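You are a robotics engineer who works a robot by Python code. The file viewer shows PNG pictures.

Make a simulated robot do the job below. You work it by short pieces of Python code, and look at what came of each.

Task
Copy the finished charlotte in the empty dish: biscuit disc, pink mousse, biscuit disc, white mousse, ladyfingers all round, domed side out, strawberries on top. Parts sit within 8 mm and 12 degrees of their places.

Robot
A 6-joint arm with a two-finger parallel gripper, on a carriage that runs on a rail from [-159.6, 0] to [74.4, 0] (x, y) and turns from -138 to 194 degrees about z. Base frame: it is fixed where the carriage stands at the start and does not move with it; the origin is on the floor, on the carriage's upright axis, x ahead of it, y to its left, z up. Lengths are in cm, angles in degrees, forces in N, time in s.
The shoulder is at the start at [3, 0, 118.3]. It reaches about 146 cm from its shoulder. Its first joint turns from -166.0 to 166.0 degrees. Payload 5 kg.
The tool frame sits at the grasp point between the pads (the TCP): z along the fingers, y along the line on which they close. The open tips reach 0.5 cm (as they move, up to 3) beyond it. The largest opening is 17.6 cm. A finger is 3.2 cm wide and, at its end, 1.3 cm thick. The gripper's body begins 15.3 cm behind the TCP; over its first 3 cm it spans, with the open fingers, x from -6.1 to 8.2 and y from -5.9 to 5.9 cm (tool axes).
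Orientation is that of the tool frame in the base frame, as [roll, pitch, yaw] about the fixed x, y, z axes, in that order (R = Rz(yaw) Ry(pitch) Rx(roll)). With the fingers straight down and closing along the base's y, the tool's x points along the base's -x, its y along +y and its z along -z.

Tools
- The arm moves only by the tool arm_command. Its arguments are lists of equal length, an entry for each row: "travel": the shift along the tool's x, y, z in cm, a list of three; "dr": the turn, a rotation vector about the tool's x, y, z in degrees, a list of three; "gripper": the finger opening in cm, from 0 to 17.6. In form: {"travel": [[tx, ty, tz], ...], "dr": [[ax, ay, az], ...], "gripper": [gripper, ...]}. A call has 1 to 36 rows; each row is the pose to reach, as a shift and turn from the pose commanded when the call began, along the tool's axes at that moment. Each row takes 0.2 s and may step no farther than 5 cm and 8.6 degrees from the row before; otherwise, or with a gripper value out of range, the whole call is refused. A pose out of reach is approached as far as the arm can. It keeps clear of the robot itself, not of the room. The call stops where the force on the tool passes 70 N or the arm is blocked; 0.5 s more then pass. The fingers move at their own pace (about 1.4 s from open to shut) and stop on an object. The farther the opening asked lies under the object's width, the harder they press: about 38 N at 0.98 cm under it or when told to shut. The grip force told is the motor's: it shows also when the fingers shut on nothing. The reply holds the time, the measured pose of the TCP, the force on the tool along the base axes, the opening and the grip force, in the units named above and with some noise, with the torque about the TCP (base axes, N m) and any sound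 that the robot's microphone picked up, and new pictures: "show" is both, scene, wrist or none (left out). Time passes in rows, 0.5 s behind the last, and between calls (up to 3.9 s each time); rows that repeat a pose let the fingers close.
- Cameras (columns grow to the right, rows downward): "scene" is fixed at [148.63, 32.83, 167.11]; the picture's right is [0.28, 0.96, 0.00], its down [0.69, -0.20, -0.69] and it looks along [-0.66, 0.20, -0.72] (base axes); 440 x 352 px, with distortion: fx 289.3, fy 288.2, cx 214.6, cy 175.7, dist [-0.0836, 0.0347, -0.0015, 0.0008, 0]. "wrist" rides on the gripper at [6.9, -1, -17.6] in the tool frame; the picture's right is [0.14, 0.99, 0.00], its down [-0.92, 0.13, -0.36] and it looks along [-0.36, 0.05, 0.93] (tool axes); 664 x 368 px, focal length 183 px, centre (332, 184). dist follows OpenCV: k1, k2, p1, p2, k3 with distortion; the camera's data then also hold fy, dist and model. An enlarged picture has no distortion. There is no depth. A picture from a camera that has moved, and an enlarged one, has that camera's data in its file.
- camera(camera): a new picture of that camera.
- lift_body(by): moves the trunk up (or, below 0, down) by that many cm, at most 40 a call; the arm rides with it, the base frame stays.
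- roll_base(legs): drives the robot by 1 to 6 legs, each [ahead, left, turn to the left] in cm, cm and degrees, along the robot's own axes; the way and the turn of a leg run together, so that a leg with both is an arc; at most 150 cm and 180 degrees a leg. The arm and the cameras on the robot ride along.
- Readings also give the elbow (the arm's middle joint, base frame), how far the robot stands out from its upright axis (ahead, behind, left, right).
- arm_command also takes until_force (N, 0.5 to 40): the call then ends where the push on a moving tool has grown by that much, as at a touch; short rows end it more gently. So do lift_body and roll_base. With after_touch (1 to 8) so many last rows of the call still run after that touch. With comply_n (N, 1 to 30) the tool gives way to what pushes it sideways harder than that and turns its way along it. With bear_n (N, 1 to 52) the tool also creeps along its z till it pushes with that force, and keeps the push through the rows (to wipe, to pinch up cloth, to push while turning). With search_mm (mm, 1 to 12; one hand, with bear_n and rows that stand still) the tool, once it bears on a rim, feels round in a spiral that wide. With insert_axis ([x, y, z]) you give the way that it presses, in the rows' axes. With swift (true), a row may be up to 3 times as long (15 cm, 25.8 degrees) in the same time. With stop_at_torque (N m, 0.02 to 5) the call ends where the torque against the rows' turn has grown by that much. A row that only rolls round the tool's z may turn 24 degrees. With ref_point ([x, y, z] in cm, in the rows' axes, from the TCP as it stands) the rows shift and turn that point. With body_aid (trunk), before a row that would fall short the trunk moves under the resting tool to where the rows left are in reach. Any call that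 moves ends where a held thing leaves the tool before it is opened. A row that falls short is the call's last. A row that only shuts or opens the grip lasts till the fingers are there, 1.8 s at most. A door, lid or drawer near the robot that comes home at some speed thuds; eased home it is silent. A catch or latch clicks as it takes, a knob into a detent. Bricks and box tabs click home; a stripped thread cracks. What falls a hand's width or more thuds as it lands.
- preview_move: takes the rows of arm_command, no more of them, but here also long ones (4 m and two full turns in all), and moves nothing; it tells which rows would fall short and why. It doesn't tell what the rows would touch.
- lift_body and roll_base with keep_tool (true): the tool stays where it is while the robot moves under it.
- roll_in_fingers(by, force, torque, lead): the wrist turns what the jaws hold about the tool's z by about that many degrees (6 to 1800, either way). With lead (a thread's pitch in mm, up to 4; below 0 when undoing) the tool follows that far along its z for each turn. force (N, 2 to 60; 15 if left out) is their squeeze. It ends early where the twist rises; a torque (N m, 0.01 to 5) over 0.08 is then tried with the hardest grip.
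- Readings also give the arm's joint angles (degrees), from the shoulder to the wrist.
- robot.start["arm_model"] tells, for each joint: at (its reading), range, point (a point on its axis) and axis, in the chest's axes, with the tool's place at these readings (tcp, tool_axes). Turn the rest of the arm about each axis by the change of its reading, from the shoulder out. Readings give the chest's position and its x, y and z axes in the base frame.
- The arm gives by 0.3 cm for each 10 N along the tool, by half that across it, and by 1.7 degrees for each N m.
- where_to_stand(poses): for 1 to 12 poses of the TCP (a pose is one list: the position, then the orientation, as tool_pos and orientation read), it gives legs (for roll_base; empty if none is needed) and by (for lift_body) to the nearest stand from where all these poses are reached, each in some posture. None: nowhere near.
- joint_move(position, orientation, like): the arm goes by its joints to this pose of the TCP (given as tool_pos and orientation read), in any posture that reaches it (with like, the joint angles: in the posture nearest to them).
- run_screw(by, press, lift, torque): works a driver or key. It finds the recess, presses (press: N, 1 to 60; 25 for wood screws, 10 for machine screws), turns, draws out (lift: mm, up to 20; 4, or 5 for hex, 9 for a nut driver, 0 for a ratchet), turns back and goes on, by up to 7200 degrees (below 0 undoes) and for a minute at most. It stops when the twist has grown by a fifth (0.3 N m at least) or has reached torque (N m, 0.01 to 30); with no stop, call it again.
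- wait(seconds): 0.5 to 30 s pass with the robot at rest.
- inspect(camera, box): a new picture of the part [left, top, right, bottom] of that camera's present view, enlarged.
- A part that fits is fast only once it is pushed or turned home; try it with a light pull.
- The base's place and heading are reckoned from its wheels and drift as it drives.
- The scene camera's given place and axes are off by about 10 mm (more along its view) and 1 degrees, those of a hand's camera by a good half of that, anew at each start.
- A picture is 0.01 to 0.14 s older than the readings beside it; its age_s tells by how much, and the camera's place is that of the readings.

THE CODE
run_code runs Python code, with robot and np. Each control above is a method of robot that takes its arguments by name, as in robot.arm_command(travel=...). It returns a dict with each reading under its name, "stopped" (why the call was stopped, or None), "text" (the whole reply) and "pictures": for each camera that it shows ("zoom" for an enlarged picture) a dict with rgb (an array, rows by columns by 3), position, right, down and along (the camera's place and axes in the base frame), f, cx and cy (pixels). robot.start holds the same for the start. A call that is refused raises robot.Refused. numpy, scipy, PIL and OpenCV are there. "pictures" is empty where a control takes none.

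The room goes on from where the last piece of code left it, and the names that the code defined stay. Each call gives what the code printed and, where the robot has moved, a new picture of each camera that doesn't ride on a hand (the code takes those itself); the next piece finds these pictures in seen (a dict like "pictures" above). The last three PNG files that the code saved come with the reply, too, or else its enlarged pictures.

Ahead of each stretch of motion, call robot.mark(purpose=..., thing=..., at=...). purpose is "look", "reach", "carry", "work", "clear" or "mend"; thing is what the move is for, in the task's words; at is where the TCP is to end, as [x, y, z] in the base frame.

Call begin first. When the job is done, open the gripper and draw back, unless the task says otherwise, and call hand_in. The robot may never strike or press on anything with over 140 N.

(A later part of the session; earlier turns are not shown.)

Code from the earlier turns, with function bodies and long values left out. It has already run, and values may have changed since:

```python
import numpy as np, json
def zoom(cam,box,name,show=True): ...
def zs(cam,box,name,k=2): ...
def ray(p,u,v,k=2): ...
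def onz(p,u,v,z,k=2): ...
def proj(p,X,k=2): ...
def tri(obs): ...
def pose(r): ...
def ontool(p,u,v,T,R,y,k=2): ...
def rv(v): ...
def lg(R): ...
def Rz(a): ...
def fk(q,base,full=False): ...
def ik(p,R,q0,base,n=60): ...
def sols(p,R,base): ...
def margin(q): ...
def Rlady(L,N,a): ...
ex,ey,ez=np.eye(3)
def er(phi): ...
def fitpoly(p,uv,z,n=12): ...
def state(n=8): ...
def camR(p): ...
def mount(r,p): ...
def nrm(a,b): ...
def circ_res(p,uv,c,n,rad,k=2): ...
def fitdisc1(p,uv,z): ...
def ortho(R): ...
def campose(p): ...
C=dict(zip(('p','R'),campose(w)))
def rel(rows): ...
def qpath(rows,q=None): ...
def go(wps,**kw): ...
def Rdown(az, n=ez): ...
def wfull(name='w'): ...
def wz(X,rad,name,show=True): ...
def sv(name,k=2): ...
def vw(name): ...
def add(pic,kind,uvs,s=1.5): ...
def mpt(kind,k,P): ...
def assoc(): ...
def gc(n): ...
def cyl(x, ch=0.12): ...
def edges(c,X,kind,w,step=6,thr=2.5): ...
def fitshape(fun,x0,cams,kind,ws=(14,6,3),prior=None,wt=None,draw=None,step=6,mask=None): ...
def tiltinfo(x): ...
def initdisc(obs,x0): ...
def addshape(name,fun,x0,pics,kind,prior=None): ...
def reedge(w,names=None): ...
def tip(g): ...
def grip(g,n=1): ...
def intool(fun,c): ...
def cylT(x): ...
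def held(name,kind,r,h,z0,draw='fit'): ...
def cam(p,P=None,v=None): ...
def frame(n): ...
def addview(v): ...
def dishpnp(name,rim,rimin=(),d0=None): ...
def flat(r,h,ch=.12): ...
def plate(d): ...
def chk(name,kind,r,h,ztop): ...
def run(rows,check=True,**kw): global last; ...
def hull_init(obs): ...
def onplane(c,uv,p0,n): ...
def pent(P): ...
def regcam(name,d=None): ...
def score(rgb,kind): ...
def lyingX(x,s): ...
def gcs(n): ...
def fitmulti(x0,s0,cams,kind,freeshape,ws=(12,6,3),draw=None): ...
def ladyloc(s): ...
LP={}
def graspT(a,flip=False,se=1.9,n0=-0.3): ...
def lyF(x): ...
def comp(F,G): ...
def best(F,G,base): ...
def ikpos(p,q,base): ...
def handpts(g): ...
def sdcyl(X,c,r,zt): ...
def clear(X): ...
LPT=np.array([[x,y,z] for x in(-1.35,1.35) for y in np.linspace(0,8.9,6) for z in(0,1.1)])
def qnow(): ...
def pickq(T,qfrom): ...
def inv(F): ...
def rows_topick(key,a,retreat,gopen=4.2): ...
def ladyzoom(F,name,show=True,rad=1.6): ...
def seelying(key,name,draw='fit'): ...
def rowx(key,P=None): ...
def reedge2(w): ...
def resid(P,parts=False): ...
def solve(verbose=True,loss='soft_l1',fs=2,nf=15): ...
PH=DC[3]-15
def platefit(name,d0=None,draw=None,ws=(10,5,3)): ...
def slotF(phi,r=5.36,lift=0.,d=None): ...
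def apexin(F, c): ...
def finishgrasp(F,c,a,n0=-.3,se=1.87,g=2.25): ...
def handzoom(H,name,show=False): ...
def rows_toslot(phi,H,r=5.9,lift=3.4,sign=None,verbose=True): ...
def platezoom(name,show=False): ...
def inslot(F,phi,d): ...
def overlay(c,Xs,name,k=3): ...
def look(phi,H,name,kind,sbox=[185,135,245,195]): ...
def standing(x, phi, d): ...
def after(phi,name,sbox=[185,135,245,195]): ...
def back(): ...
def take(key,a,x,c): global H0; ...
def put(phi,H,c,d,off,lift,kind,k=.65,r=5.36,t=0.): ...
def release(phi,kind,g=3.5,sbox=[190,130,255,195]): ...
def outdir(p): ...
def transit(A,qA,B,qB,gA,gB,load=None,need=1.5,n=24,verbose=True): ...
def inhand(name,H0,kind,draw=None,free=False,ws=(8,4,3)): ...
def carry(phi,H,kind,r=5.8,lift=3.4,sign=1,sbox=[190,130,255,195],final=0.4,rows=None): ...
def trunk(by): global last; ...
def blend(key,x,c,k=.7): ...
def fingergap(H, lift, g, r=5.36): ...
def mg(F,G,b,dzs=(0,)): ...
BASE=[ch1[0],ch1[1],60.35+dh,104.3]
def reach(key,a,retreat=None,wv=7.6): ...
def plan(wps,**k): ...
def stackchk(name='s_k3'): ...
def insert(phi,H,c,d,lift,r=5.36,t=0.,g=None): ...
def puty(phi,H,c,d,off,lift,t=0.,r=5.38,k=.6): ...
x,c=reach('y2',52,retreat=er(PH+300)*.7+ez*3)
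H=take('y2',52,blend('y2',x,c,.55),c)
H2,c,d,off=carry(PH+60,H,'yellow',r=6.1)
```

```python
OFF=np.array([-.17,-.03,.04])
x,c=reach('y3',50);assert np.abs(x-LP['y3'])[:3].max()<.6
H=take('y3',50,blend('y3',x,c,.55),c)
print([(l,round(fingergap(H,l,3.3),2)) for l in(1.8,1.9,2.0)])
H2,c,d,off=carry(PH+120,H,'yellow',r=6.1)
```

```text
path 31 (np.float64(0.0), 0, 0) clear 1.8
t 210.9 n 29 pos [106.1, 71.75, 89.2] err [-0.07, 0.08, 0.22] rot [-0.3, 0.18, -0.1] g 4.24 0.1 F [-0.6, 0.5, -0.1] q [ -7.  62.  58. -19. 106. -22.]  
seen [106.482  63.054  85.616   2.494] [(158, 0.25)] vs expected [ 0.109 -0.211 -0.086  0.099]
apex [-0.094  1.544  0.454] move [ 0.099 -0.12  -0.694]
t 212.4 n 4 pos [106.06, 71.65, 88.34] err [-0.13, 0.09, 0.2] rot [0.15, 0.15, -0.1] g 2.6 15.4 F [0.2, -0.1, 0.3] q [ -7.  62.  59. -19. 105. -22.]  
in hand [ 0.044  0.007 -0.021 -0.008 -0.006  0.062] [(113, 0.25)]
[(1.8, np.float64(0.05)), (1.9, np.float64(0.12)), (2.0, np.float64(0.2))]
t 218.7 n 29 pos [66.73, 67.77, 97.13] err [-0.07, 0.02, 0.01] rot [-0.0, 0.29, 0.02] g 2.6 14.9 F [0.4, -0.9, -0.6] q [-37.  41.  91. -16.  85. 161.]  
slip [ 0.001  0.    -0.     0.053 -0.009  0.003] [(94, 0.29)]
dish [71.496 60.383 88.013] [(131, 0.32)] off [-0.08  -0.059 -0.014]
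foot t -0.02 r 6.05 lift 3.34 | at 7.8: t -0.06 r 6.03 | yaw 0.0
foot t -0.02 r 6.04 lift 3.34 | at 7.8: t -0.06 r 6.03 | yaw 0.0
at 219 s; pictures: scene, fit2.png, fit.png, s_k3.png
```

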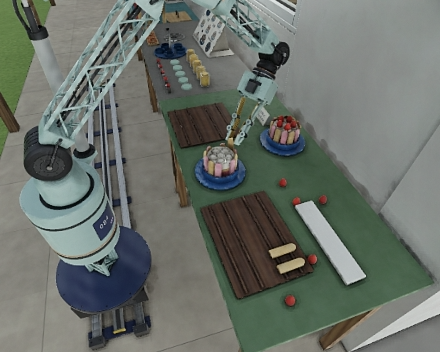

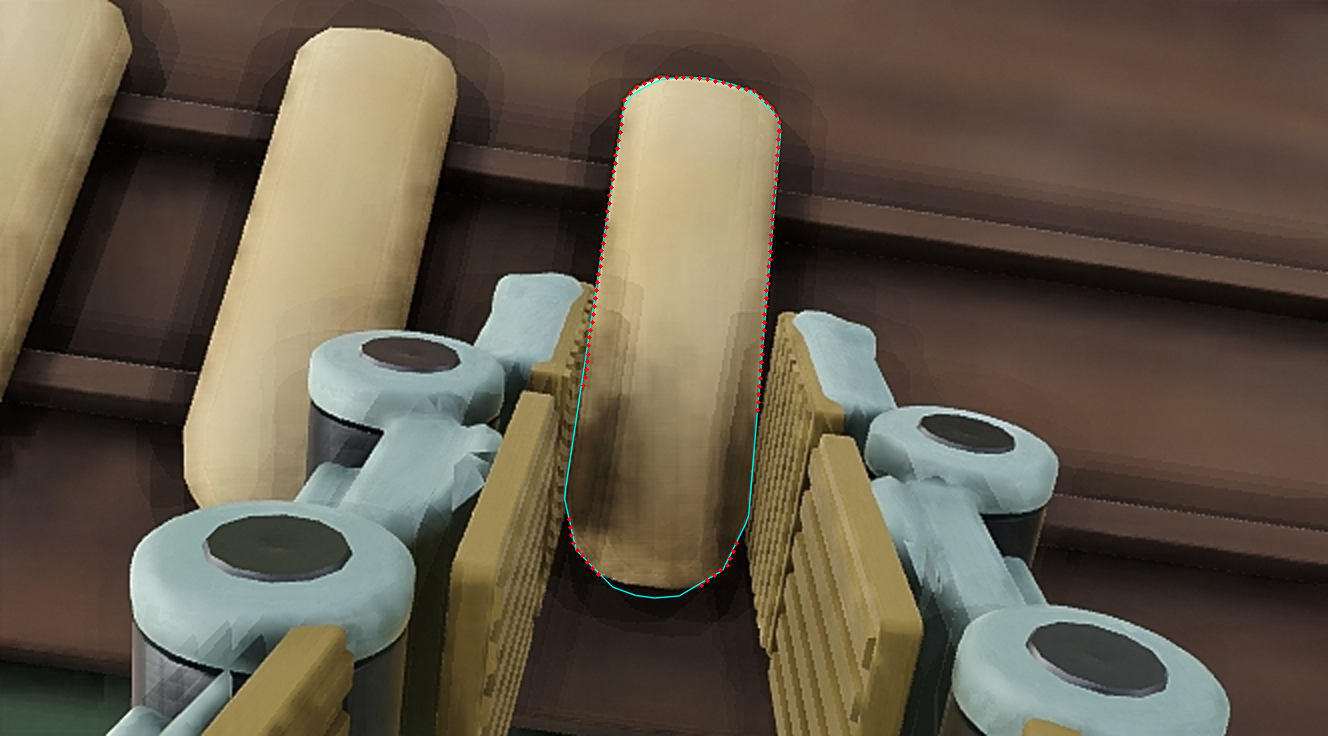

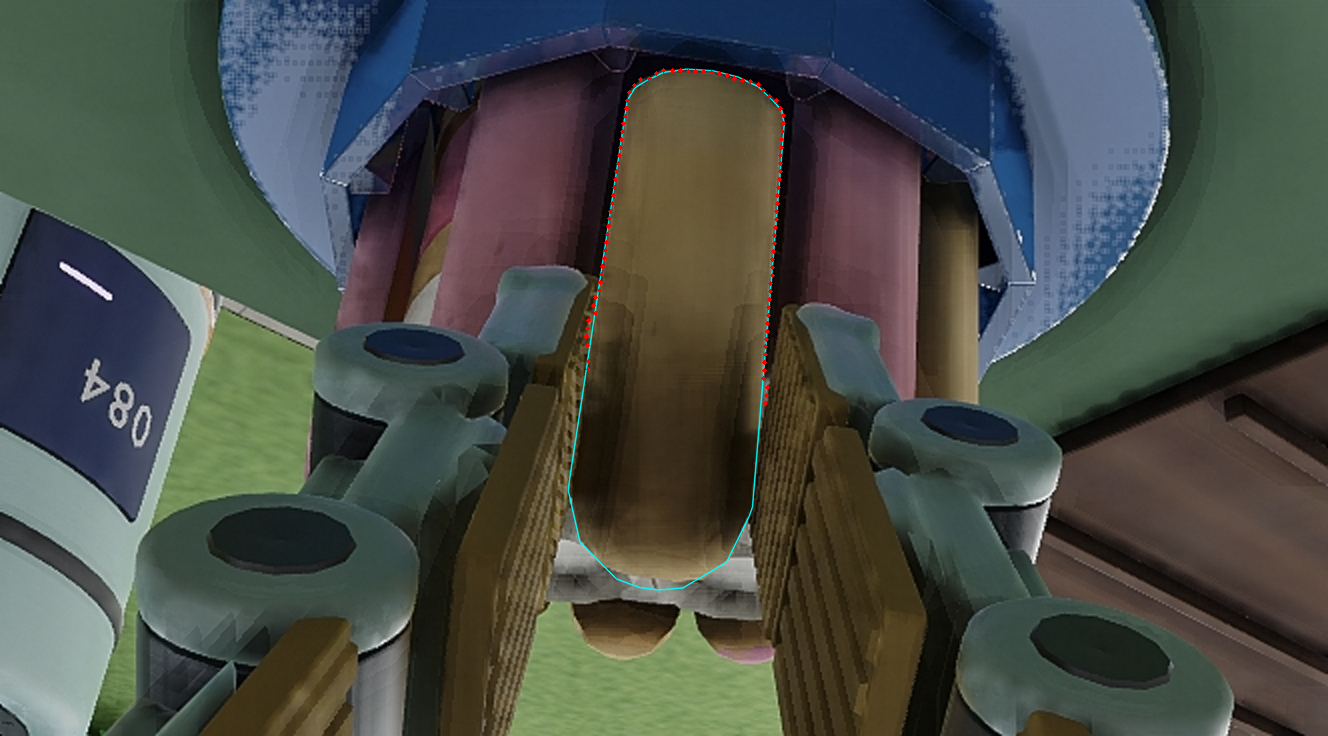

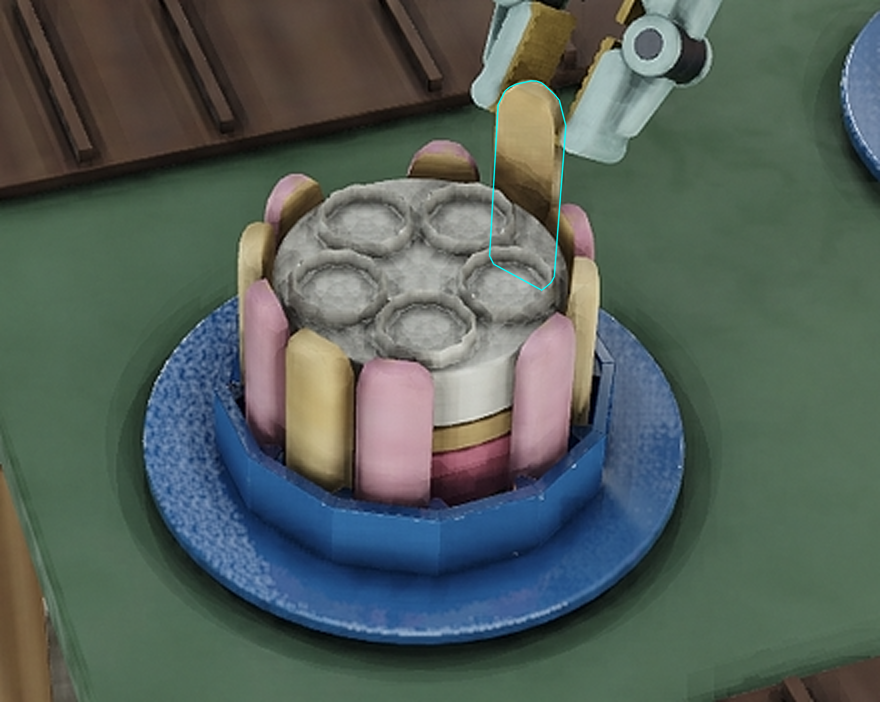

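```python
OFF=np.array([-.14,-.02,.02])
puty(PH+120,H,c,d,off,1.95,t=-.03,r=5.39,k=.45)
```

```text
t 220.4 n 7 pos [67.0, 67.33, 95.7] err [-0.16, 0.2, 0.02] rot [0.02, 0.3, 0.04] g 2.6 15.2 F [-0.8, -0.4, -0.4] q [-37.  41.  92. -16.  84. 161.]  
foot t -0.04 r 5.52 lift 2.05 | at 7.8: t -0.07 r 5.50 | yaw 0.0 off [-0.176  0.075  0.108]
at 220 s; pictures: scene, k4.png
```

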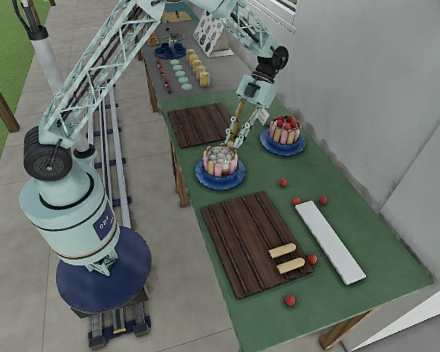

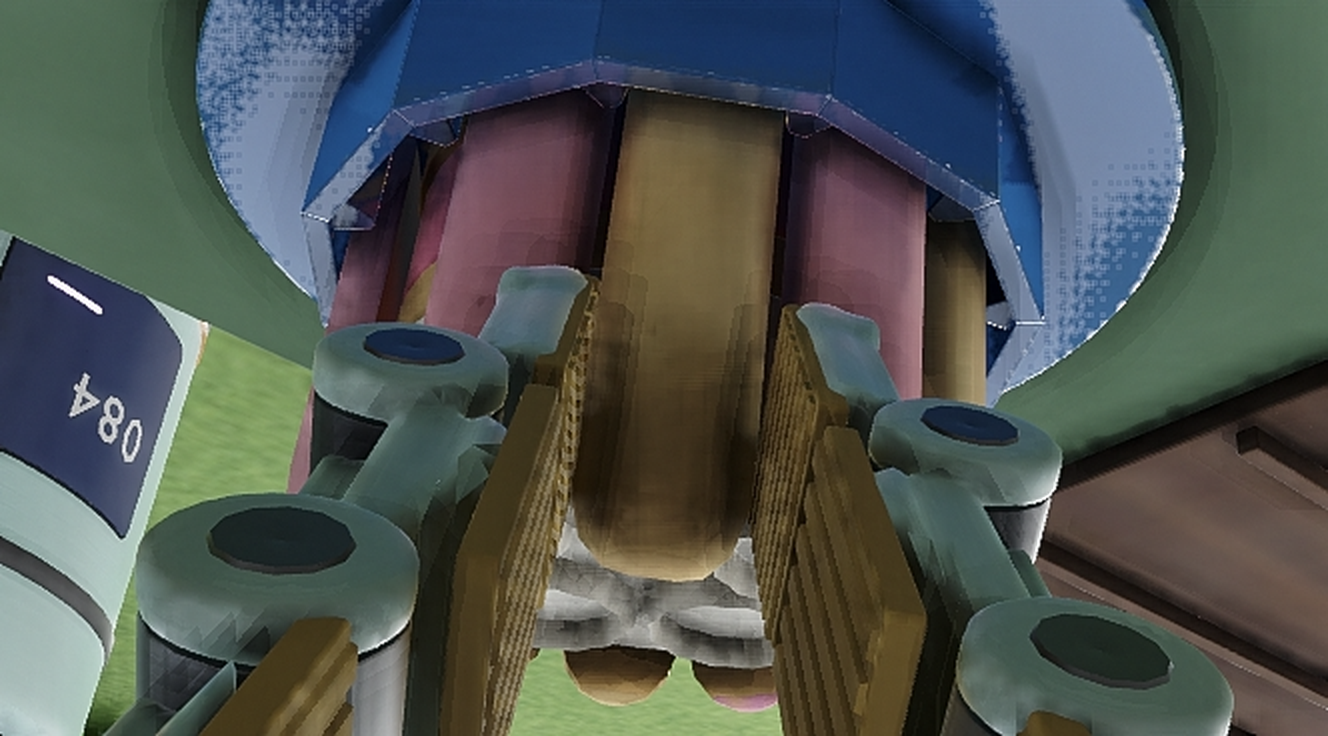

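```python
p1=C['p']-er(PH+120)*.08-ez*.06
run([(p1,C['R'],C['g']),(p1,C['R'],3.3)]);after(PH+120,'k5',[190,130,255,195])
```

```text
t 221.1 n 2 pos [67.25, 67.28, 95.79] err [-0.05, 0.12, 0.16] rot [-0.0, 0.3, 0.04] g 3.33 0.0 F [-0.5, -1.1, -0.3] q [-37.  41.  93. -16.  84. 161.]  
off [-0.137 -0.017  0.165]
at 221 s; pictures: scene, ov.png, s_tmp.png
```

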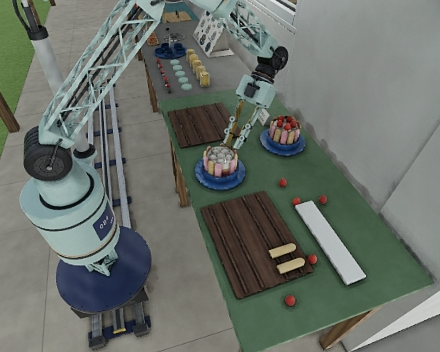

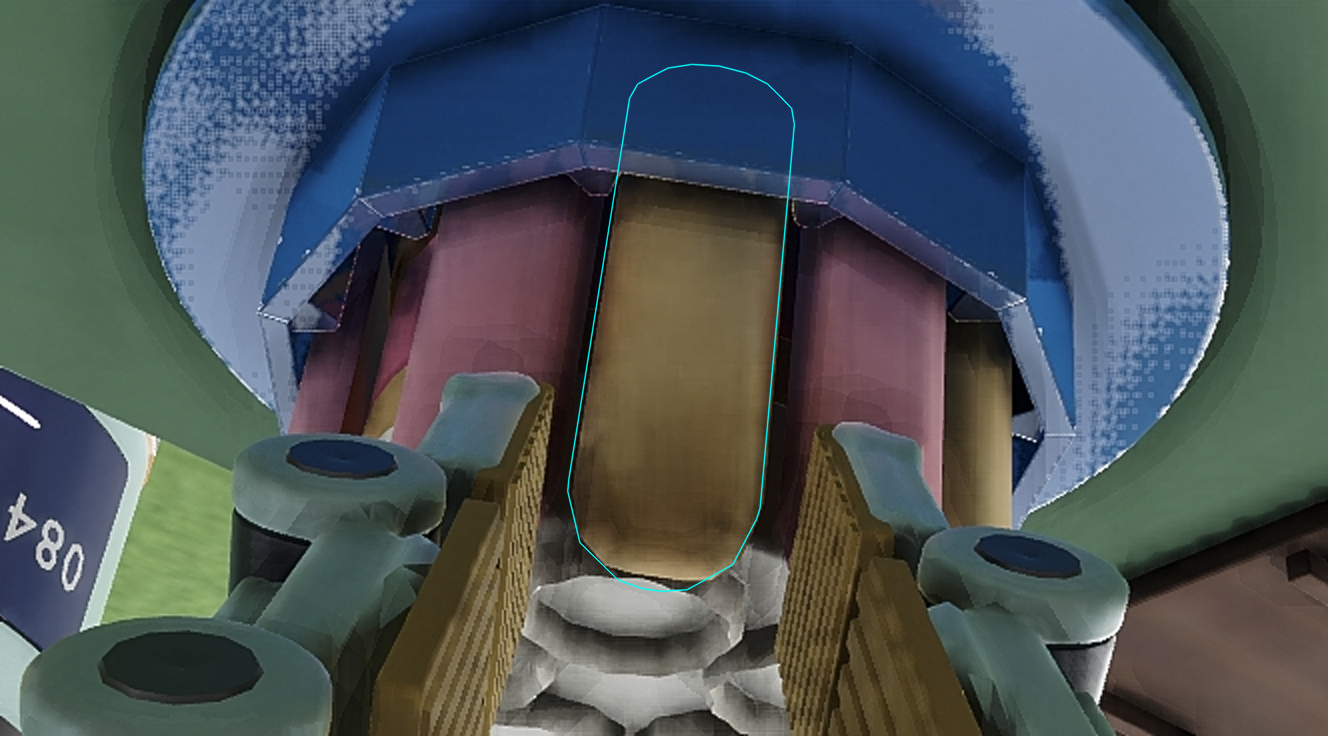

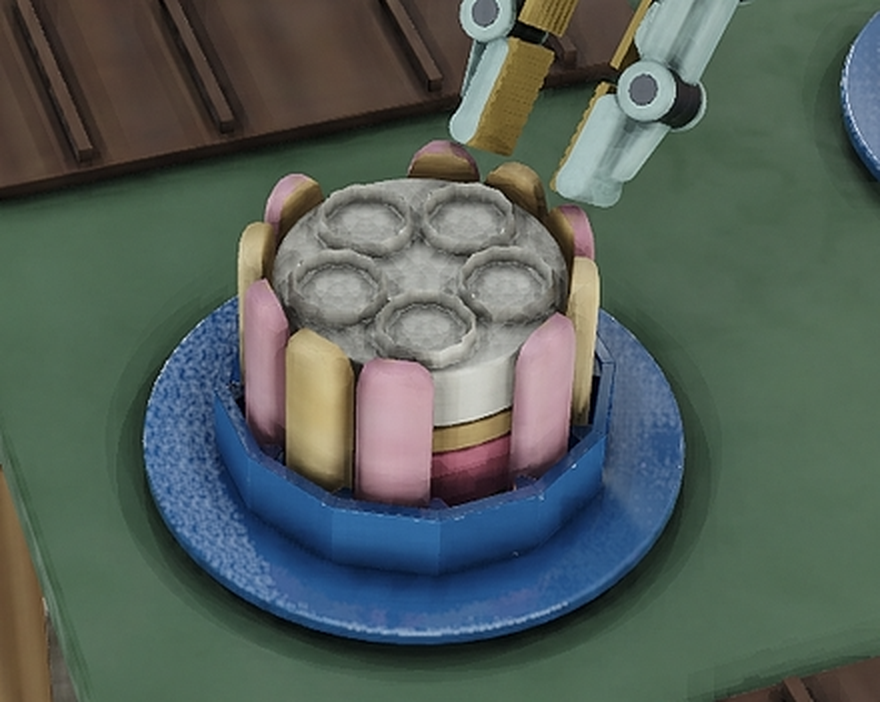

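```python
OFF=np.array([-.19,.03,.08])
x,c=reach('y4',49);assert np.abs(x-LP['y4'])[:3].max()<.6
wfull('n1');OFFn1=C['p']+OFF-gc('n1')['T']
B0={}
SLc=gc('s_lady')
for k,a in [('b0',(209,29)),('b1',(240,71)),('b2',(301,68)),('b3',(277,204)),('b4',(228,299))]:
    B0[k]=onz(SLc,*a,85.4,k=1);print(k,B0[k])
for k in B0:
    uv=proj(gc('n1'),B0[k],1)[0]
    if 10<uv[0]<654 and 10<uv[1]<358:wz(B0[k],3,'n1_'+k,False);print('got',k)
H=take('y4',49,blend('y4',x,c,.55),c)
print([(l,round(fingergap(H,l,3.3),2)) for l in(1.8,1.9,2.0)])
H2,c,d,off=carry(PH+180,H,'yellow',r=6.1);sv('n1')
```

```text
path 46 (np.float64(0.0), 0, 0) clear 1.8
t 227.3 n 29 pos [111.37, 71.75, 88.98] err [-0.14, -0.13, 0.09] rot [-0.13, -0.11, 0.1] g 4.25 0.0 F [0.3, -0.6, 0.0] q [ -5.  64.  54. -21. 107. -25.]  
seen [111.953  63.154  85.561   2.656] [(157, 0.26)] vs expected [ 0.248 -0.074  0.026  0.261]
b0 [85.237 80.889 85.4  ]
b1 [94.946 81.494 85.4  ]
b2 [97.244 91.211 85.4  ]
b3 [117.031  75.084  85.4  ]
b4 [126.331  62.81   85.4  ]
got b0
got b1
got b3
got b4
apex [-0.183  1.597  0.389] move [ 0.186 -0.057 -0.629]
t 228.9 n 4 pos [111.57, 71.94, 88.42] err [-0.13, 0.04, 0.19] rot [0.05, -0.06, 0.04] g 2.58 14.6 F [-0.2, -0.2, 0.1] q [ -4.  64.  53. -21. 106. -25.]  
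in hand [-0.009 -0.018  0.015 -0.009  0.002 -0.012] [(112, 0.51)]
[(1.8, np.float64(0.04)), (1.9, np.float64(0.12)), (2.0, np.float64(0.2))]
Traceback (most recent call last):
  File "code95", line 14, in <module>
    H2,c,d,off=carry(PH+180,H,'yellow',r=6.1);sv('n1')
               ~~~~~^^^^^^^^^^^^^^^^^^^^^^^^^
  File "code68", line 7, in carry
    pv=robot.preview_move(**rel(rows[:36]))['text'];assert 'every row is in reach' in pv,pv
                                                           ^^^^^^^^^^^^^^^^^^^^^^^^^^^^^
AssertionError: would fall short: row 15, 16, 17, 18, 19, 20, 21, 22, 23, 24, 25, 26 (row 15: the arm would meet the robot's body; short by 0.8 cm and 2.0 degrees; the last pose is in reach with the trunk moved by 5.0 cm; with body_aid the robot looks for a place from which the rows are in reach)
at 229 s; pictures: scene, fit.png, n1.png, fit2.png
```

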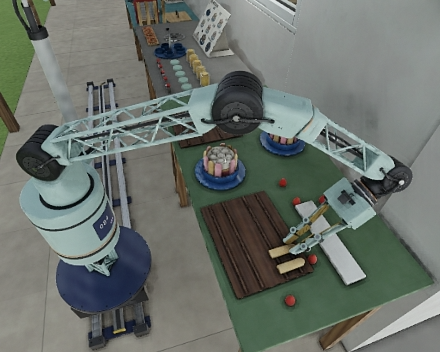

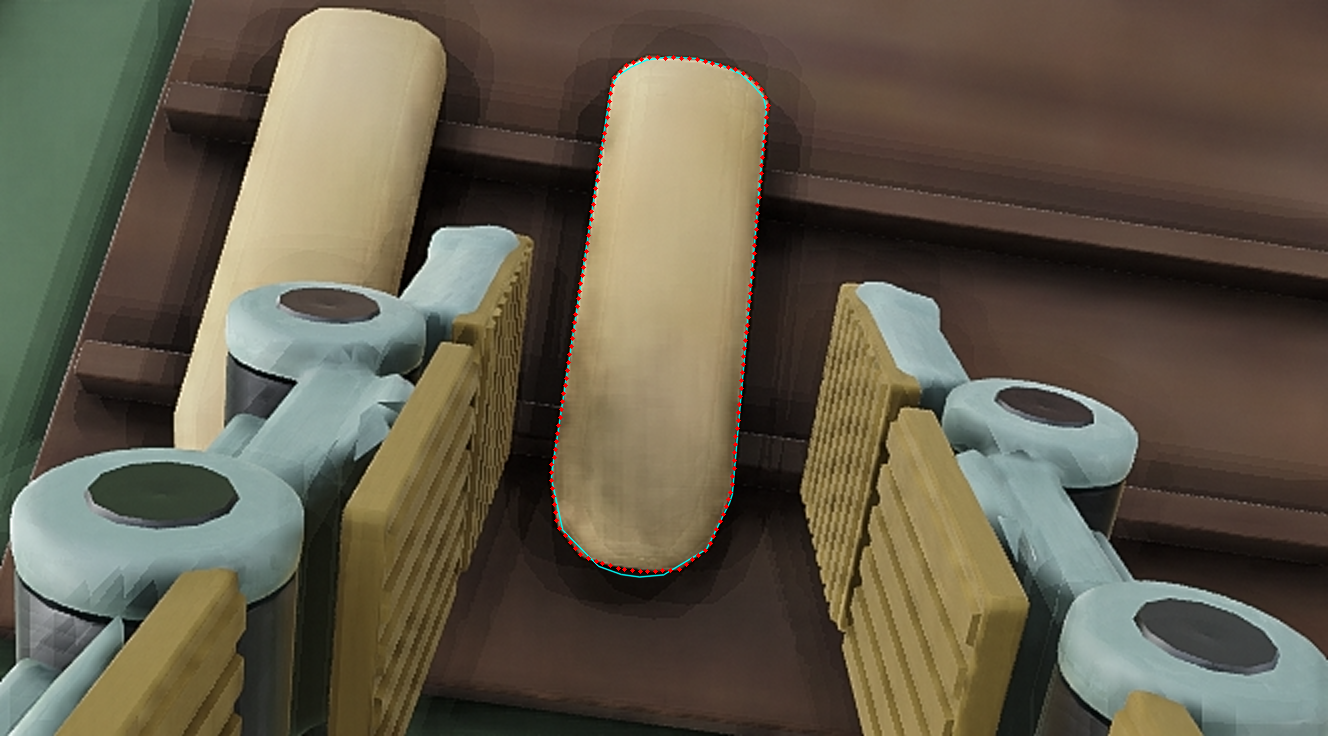

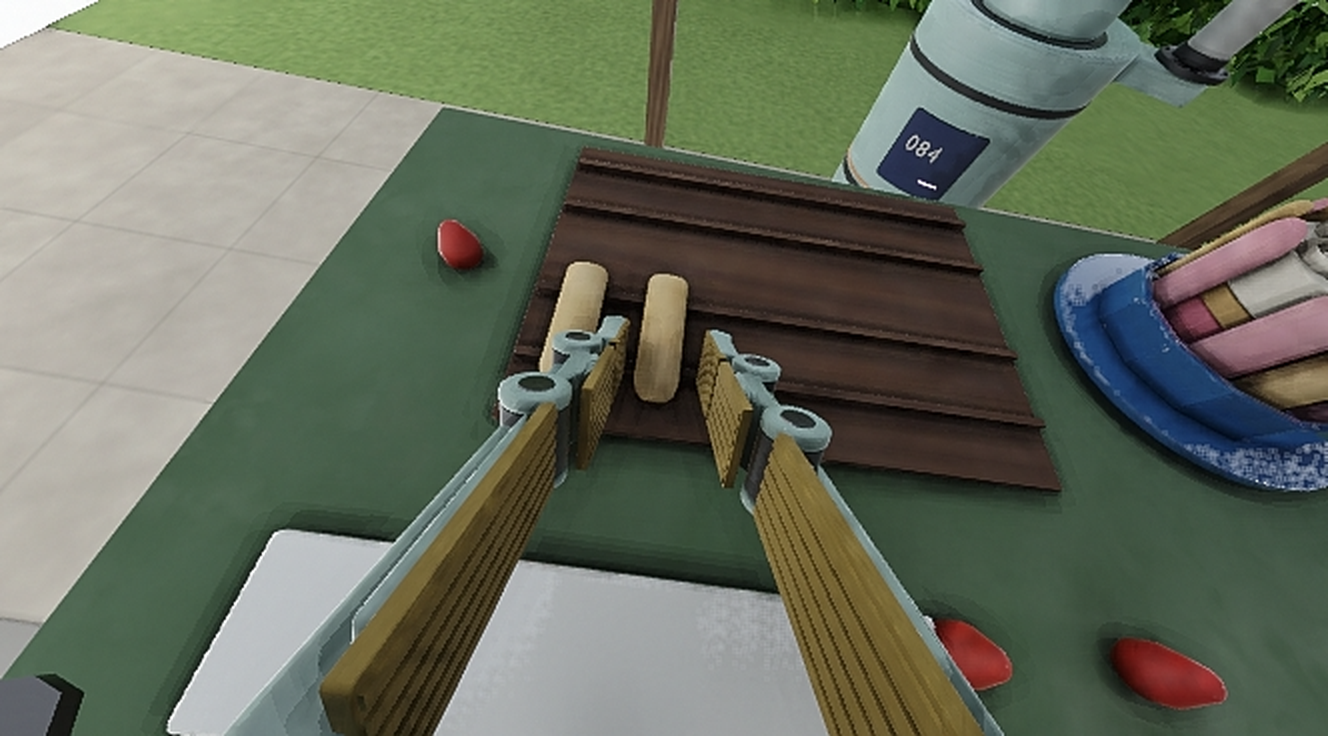

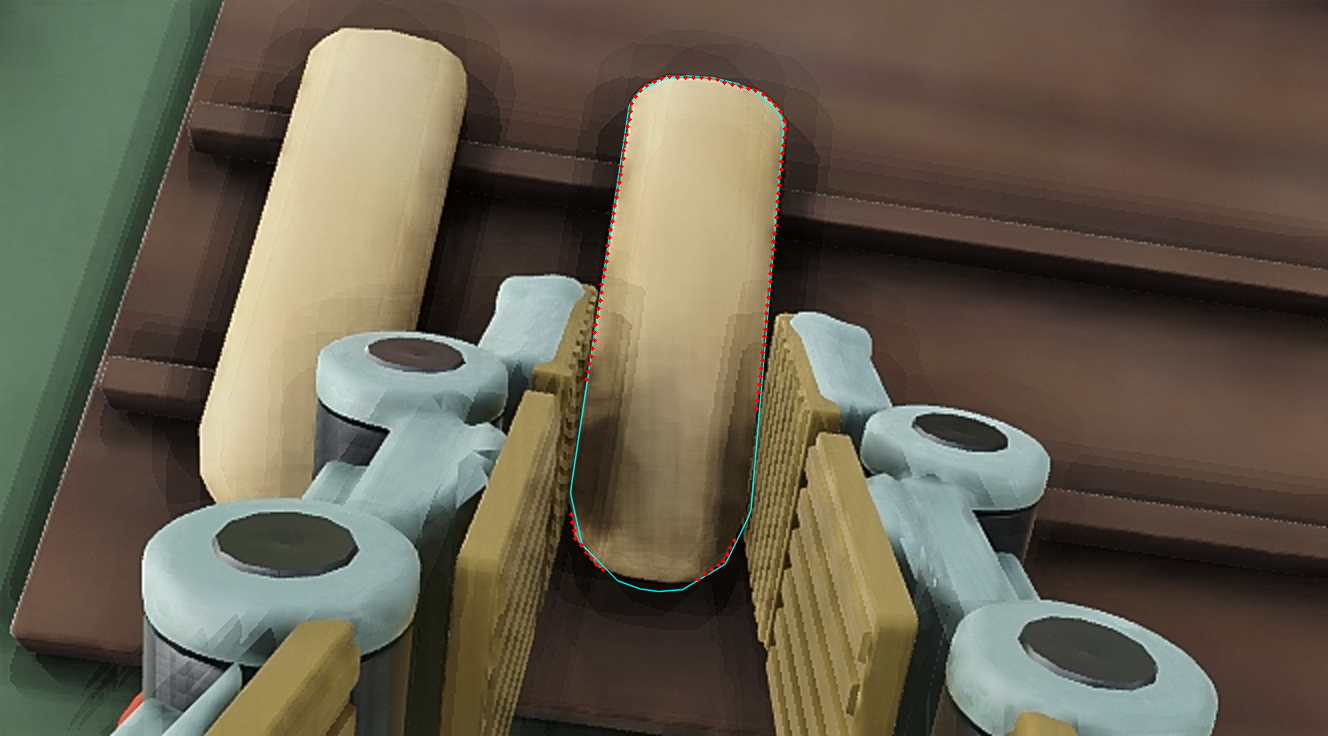

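```python
keepC=dict(C);keepB=list(BASE)
for dz in(5,7,9):
    C.update(keepC);BASE[:]=keepB;C['p']=keepC['p']+[0,0,dz];BASE[3]+=dz
    G=inv(H);load=H[0]+LPT@H[1].T;phi=PH+180
    E=comp(slotF(phi,6.1,3.4),G);E=(E[0]-OFF,E[1]);B=(E[0]+er(phi)*1.5+ez*2,E[1]);A=(C['p'],C['R']);qA=qnow();qB=ik(*B,[-53,27,123,-45,55,144],BASE)[0]
    W=transit(A,qA,B,qB,C['g'],C['g'],load)
    rows=plan(W+[(B[0],B[1],C['g']),(E[0],E[1],C['g'])],vend=.6,acc=1.3,blend=2.5)
    Ef=comp(slotF(phi,5.36,1.8),G);extra=[(Ef[0]-OFF,Ef[1],C['g'])]
    print(dz,len(rows),qB.round(),qpath(rows)[:,0].min().round(),robot.preview_move(**rel(rows+extra))['text'])
C.update(keepC);BASE[:]=keepB
```

```text
path 65 (np.float64(15.0), -8, 8) clear 1.7
5 25 [-55.  29. 123. -47.  56. 149.] -56.0 would fall short: row 16, 17, 18, 19, 20, 21, 22, 23, 24, 25, 26 (row 16: the arm would meet the robot's body; short by 1.8 cm and 5.0 degrees; another posture of the arm reaches the last pose; with body_aid the robot looks for a place from which the rows are in reach)
path 66 (np.float64(18.0), 0, 8) clear 1.6
7 26 [-55.  31. 124. -48.  55. 151.] -56.0 would fall short: row 15, 16, 17, 18, 19, 20, 21, 22, 23, 24, 25, 26 (row 15: the arm would meet the robot's body; short by 0.4 cm and 1.0 degrees; another posture of the arm reaches the last pose; with body_aid the robot looks for a place from which the rows are in reach)
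path 65 (np.float64(18.0), 0, 8) clear 1.6
9 26 [-55.  33. 124. -49.  53. 153.] -56.0 would fall short: row 16, 17, 18, 19, 20, 21, 22, 23 (row 16: the arm would meet the robot's body; short by 2.5 cm and 6.0 degrees; another posture of the arm reaches the last pose; with body_aid the robot looks for a place from which the rows are in reach)
at 229 s; pictures: scene
```

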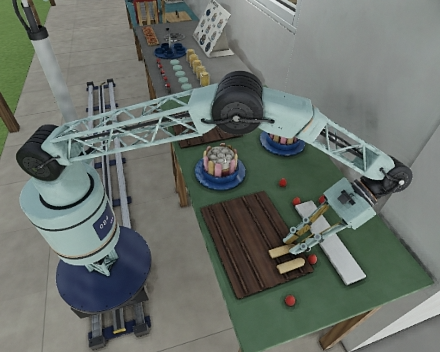

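```python
import inspect as _i
out,E=rows_toslot(PH,H,6.1,3.4,sign=1,verbose=True)
print(E, [ (n,q.round()) for n,q,r_ in out])
print('gap',[round(fingergap(H,l,2.58),2) for l in (1.7,1.95,2.2)])
H2,c,d,off=carry(PH,H,'yellow',r=6.1,rows=out[0][2])
```

```text
path 33 (np.float64(1.5), 0, 0) clear 1.6
24 [   3.   31.  110.   34.   70. -147.] [-1.0, 0.9, 1.7, 2.0, 2.2, 2.4, 2.5, 2.7, 2.8, 2.9, 3.0, 3.1, 3.3, 3.4, 3.5, 3.5, 3.6, 2.5, 1.9, 1.6, 1.1, 0.5, 0.1, -0.1]
(array([80.592, 60.857, 96.975]), array([[ 0.753,  0.064, -0.655],
       [ 0.048, -0.998, -0.042],
       [-0.656, -0.   , -0.755]])) [(24, array([   3.,   31.,  110.,   34.,   70., -147.]))]
gap [np.float64(0.02), np.float64(0.2), np.float64(0.38)]
t 234.2 n 24 pos [80.46, 60.91, 97.03] err [-0.13, 0.01, -0.02] rot [0.22, 0.02, 0.1] g 2.58 15.1 F [0.3, -0.2, -0.1] q [   2.   32.  111.   36.   68. -148.]  
slip [-0.01  -0.    -0.    -0.001 -0.012 -0.012] [(95, 0.5)]
dish [71.554 60.378 87.922] [(134, 0.48)] off [-0.198 -0.056  0.047]
foot t -0.06 r 6.09 lift 3.37 | at 7.8: t -0.09 r 6.09 | yaw 0.1
foot t -0.07 r 6.09 lift 3.37 | at 7.8: t -0.10 r 6.09 | yaw 0.1
at 234 s; pictures: scene, fit.png, s_k3.png
```

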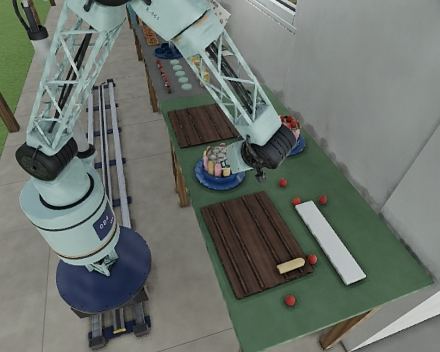

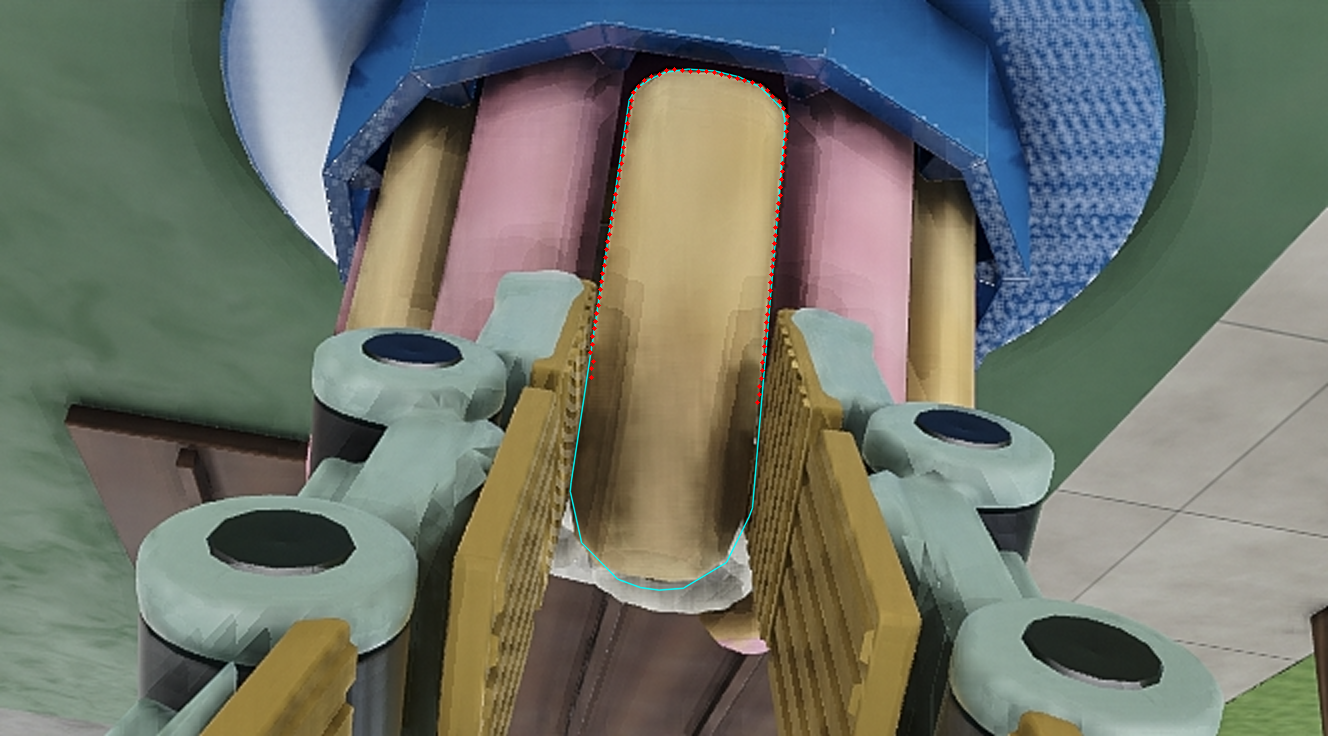

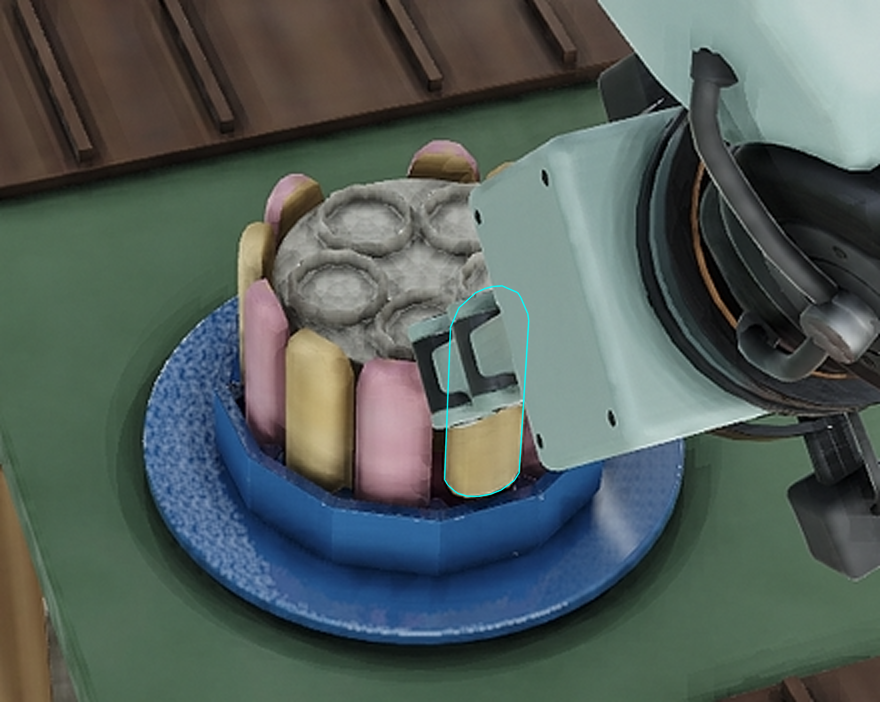

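```python
puty(PH,H,c,d,off,1.95,t=-.02,r=5.39,k=.55)
```

```text
t 236.0 n 7 pos [79.69, 60.92, 95.59] err [-0.11, -0.01, -0.05] rot [0.12, -0.02, 0.11] g 2.58 14.5 F [0.0, -0.1, 0.3] q [   1.   33.  112.   36.   66. -149.]  
foot t -0.08 r 5.29 lift 2.00 | at 7.8: t -0.10 r 5.29 | yaw 0.1 off [-0.294 -0.068  0.11 ]
t 236.8 n 1 pos [79.69, 60.92, 95.6] err [-0.11, -0.01, -0.03] rot [0.13, -0.04, 0.13] g 3.33 0.0 F [0.1, 0.5, -0.2] q [   1.   32.  112.   36.   66. -149.]  
off [-0.304 -0.061  0.091]
at 237 s; pictures: scene, ov.png, s_tmp.png
```

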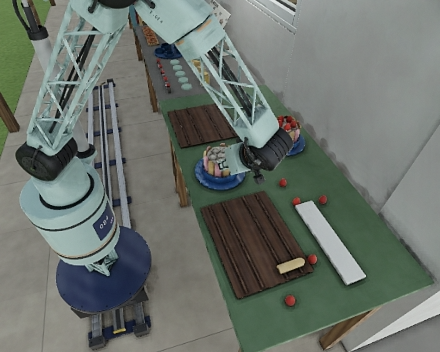

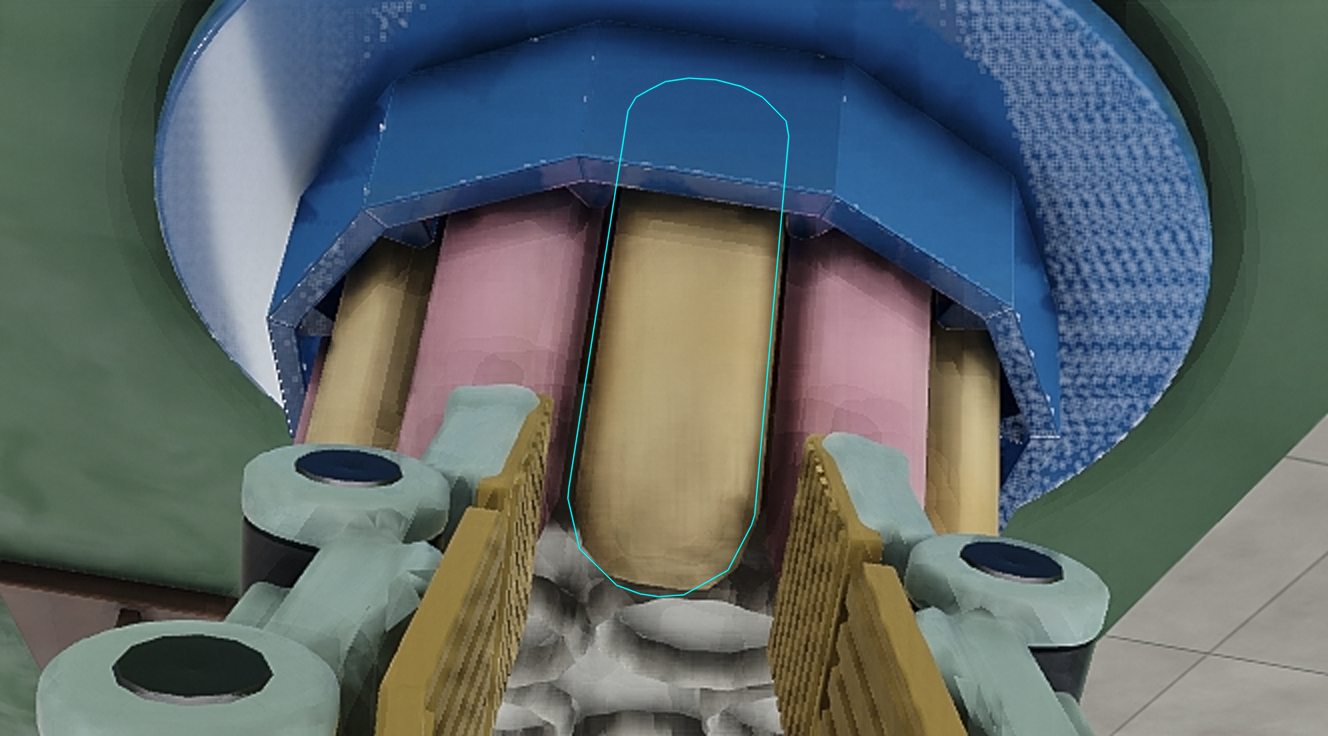

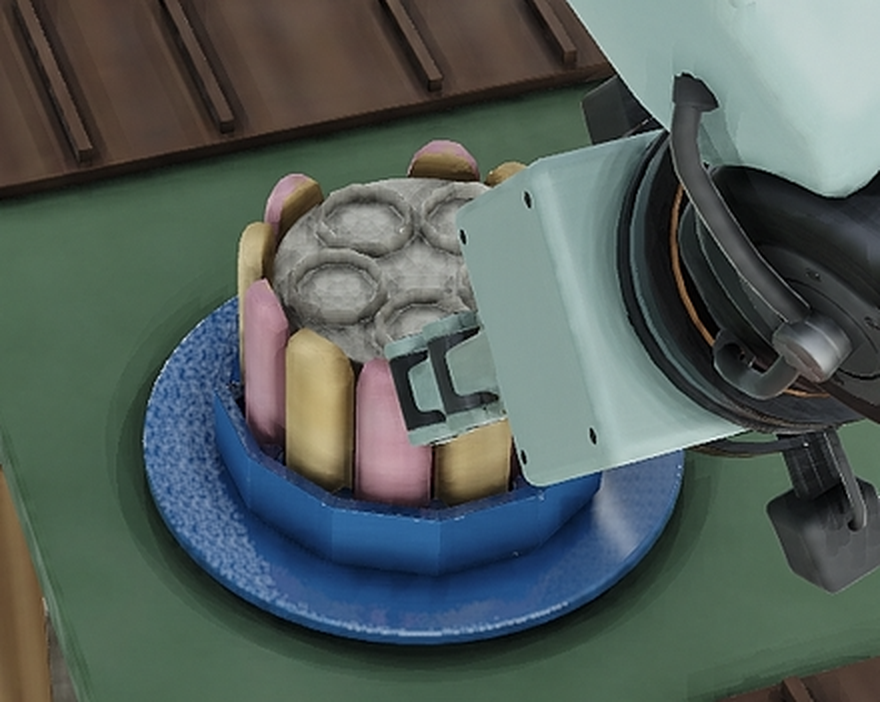

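```python
print(LP['y4'],LP['y5'],B0)
for a in (49,47,46,44):
    T=comp(lyF(LP['y5']),graspT(a));q,ok=ik(T[0]-OFF,T[1],[0,60,65,-25,100,-25],BASE)
    X=T[0]+handpts(4.2)@T[1].T
    b=np.array([117.0,75.1,85.5])
    Hh=inv(graspT(a,se=1.87))
    print(a,T[0],q.round(),ok,'to b3',np.linalg.norm(X-b,axis=1).min(),'maxy',X[:,1].max(),[round(fingergap(Hh,l,2.58),2) for l in (1.8,1.95,2.2)])
zs('scene',[265,235,335,291],'s_y5')
```

```text
[111.651  63.383  85.521   2.395] [117.034  63.609  85.521   2.395] {'b0': array([85.237, 80.889, 85.4  ]), 'b1': array([94.946, 81.494, 85.4  ]), 'b2': array([97.244, 91.211, 85.4  ]), 'b3': array([117.031,  75.084,  85.4  ]), 'b4': array([126.331,  62.81 ,  85.4  ])}
49 [116.684  71.991  88.371] [ -2.  68.  46. -24. 110. -29.] True to b3 3.110641823085937 maxy 96.90390874919004 [np.float64(0.09), np.float64(0.2), np.float64(0.38)]
47 [116.688  71.9    88.41 ] [ -2.  66.  48. -23. 107. -29.] True to b3 3.185121559938294 maxy 96.35072143342802 [np.float64(0.09), np.float64(0.2), np.float64(0.37)]
46 [116.69   71.854  88.428] [ -2.  66.  49. -22. 106. -29.] True to b3 3.2225354768965886 maxy 96.06302260665315 [np.float64(0.09), np.float64(0.19), np.float64(0.37)]
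44 [116.693  71.762  88.462] [ -1.  64.  51. -21. 103. -28.] True to b3 3.297486611146846 maxy 95.46598035274329 [np.float64(0.08), np.float64(0.19), np.float64(0.36)]
at 237 s; pictures: s_y5.png
```

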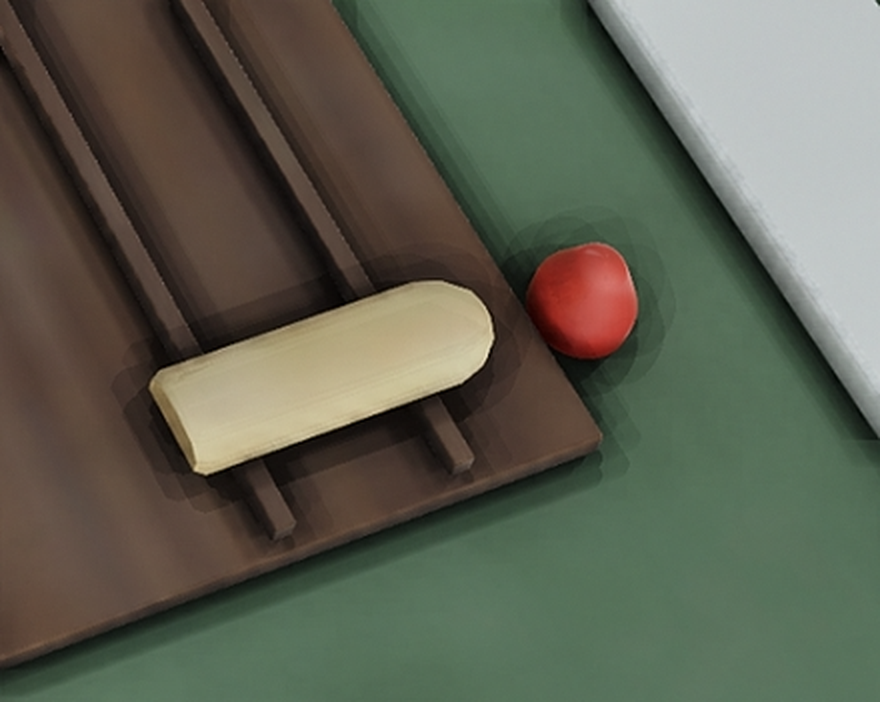

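```python
x,c=reach('y5',46)
zs('scene',[190,130,255,195],'s_after11')
wfull('y5full')
```

```text
path 38 (np.float64(1.5), 0, 0) clear 1.9
t 241.9 n 24 pos [116.74, 71.93, 89.08] err [0.07, 0.05, 0.16] rot [-0.25, 0.02, -0.05] g 4.11 0.1 F [-0.1, -0.2, -0.3] q [ -2.  66.  48. -22. 107. -29.]  
seen [117.473  63.52   85.579   2.566] [(155, 0.25)] vs expected [ 0.182 -0.107 -0.02   0.171]
at 242 s; pictures: scene, fit.png, s_after11.png, y5full.png
```

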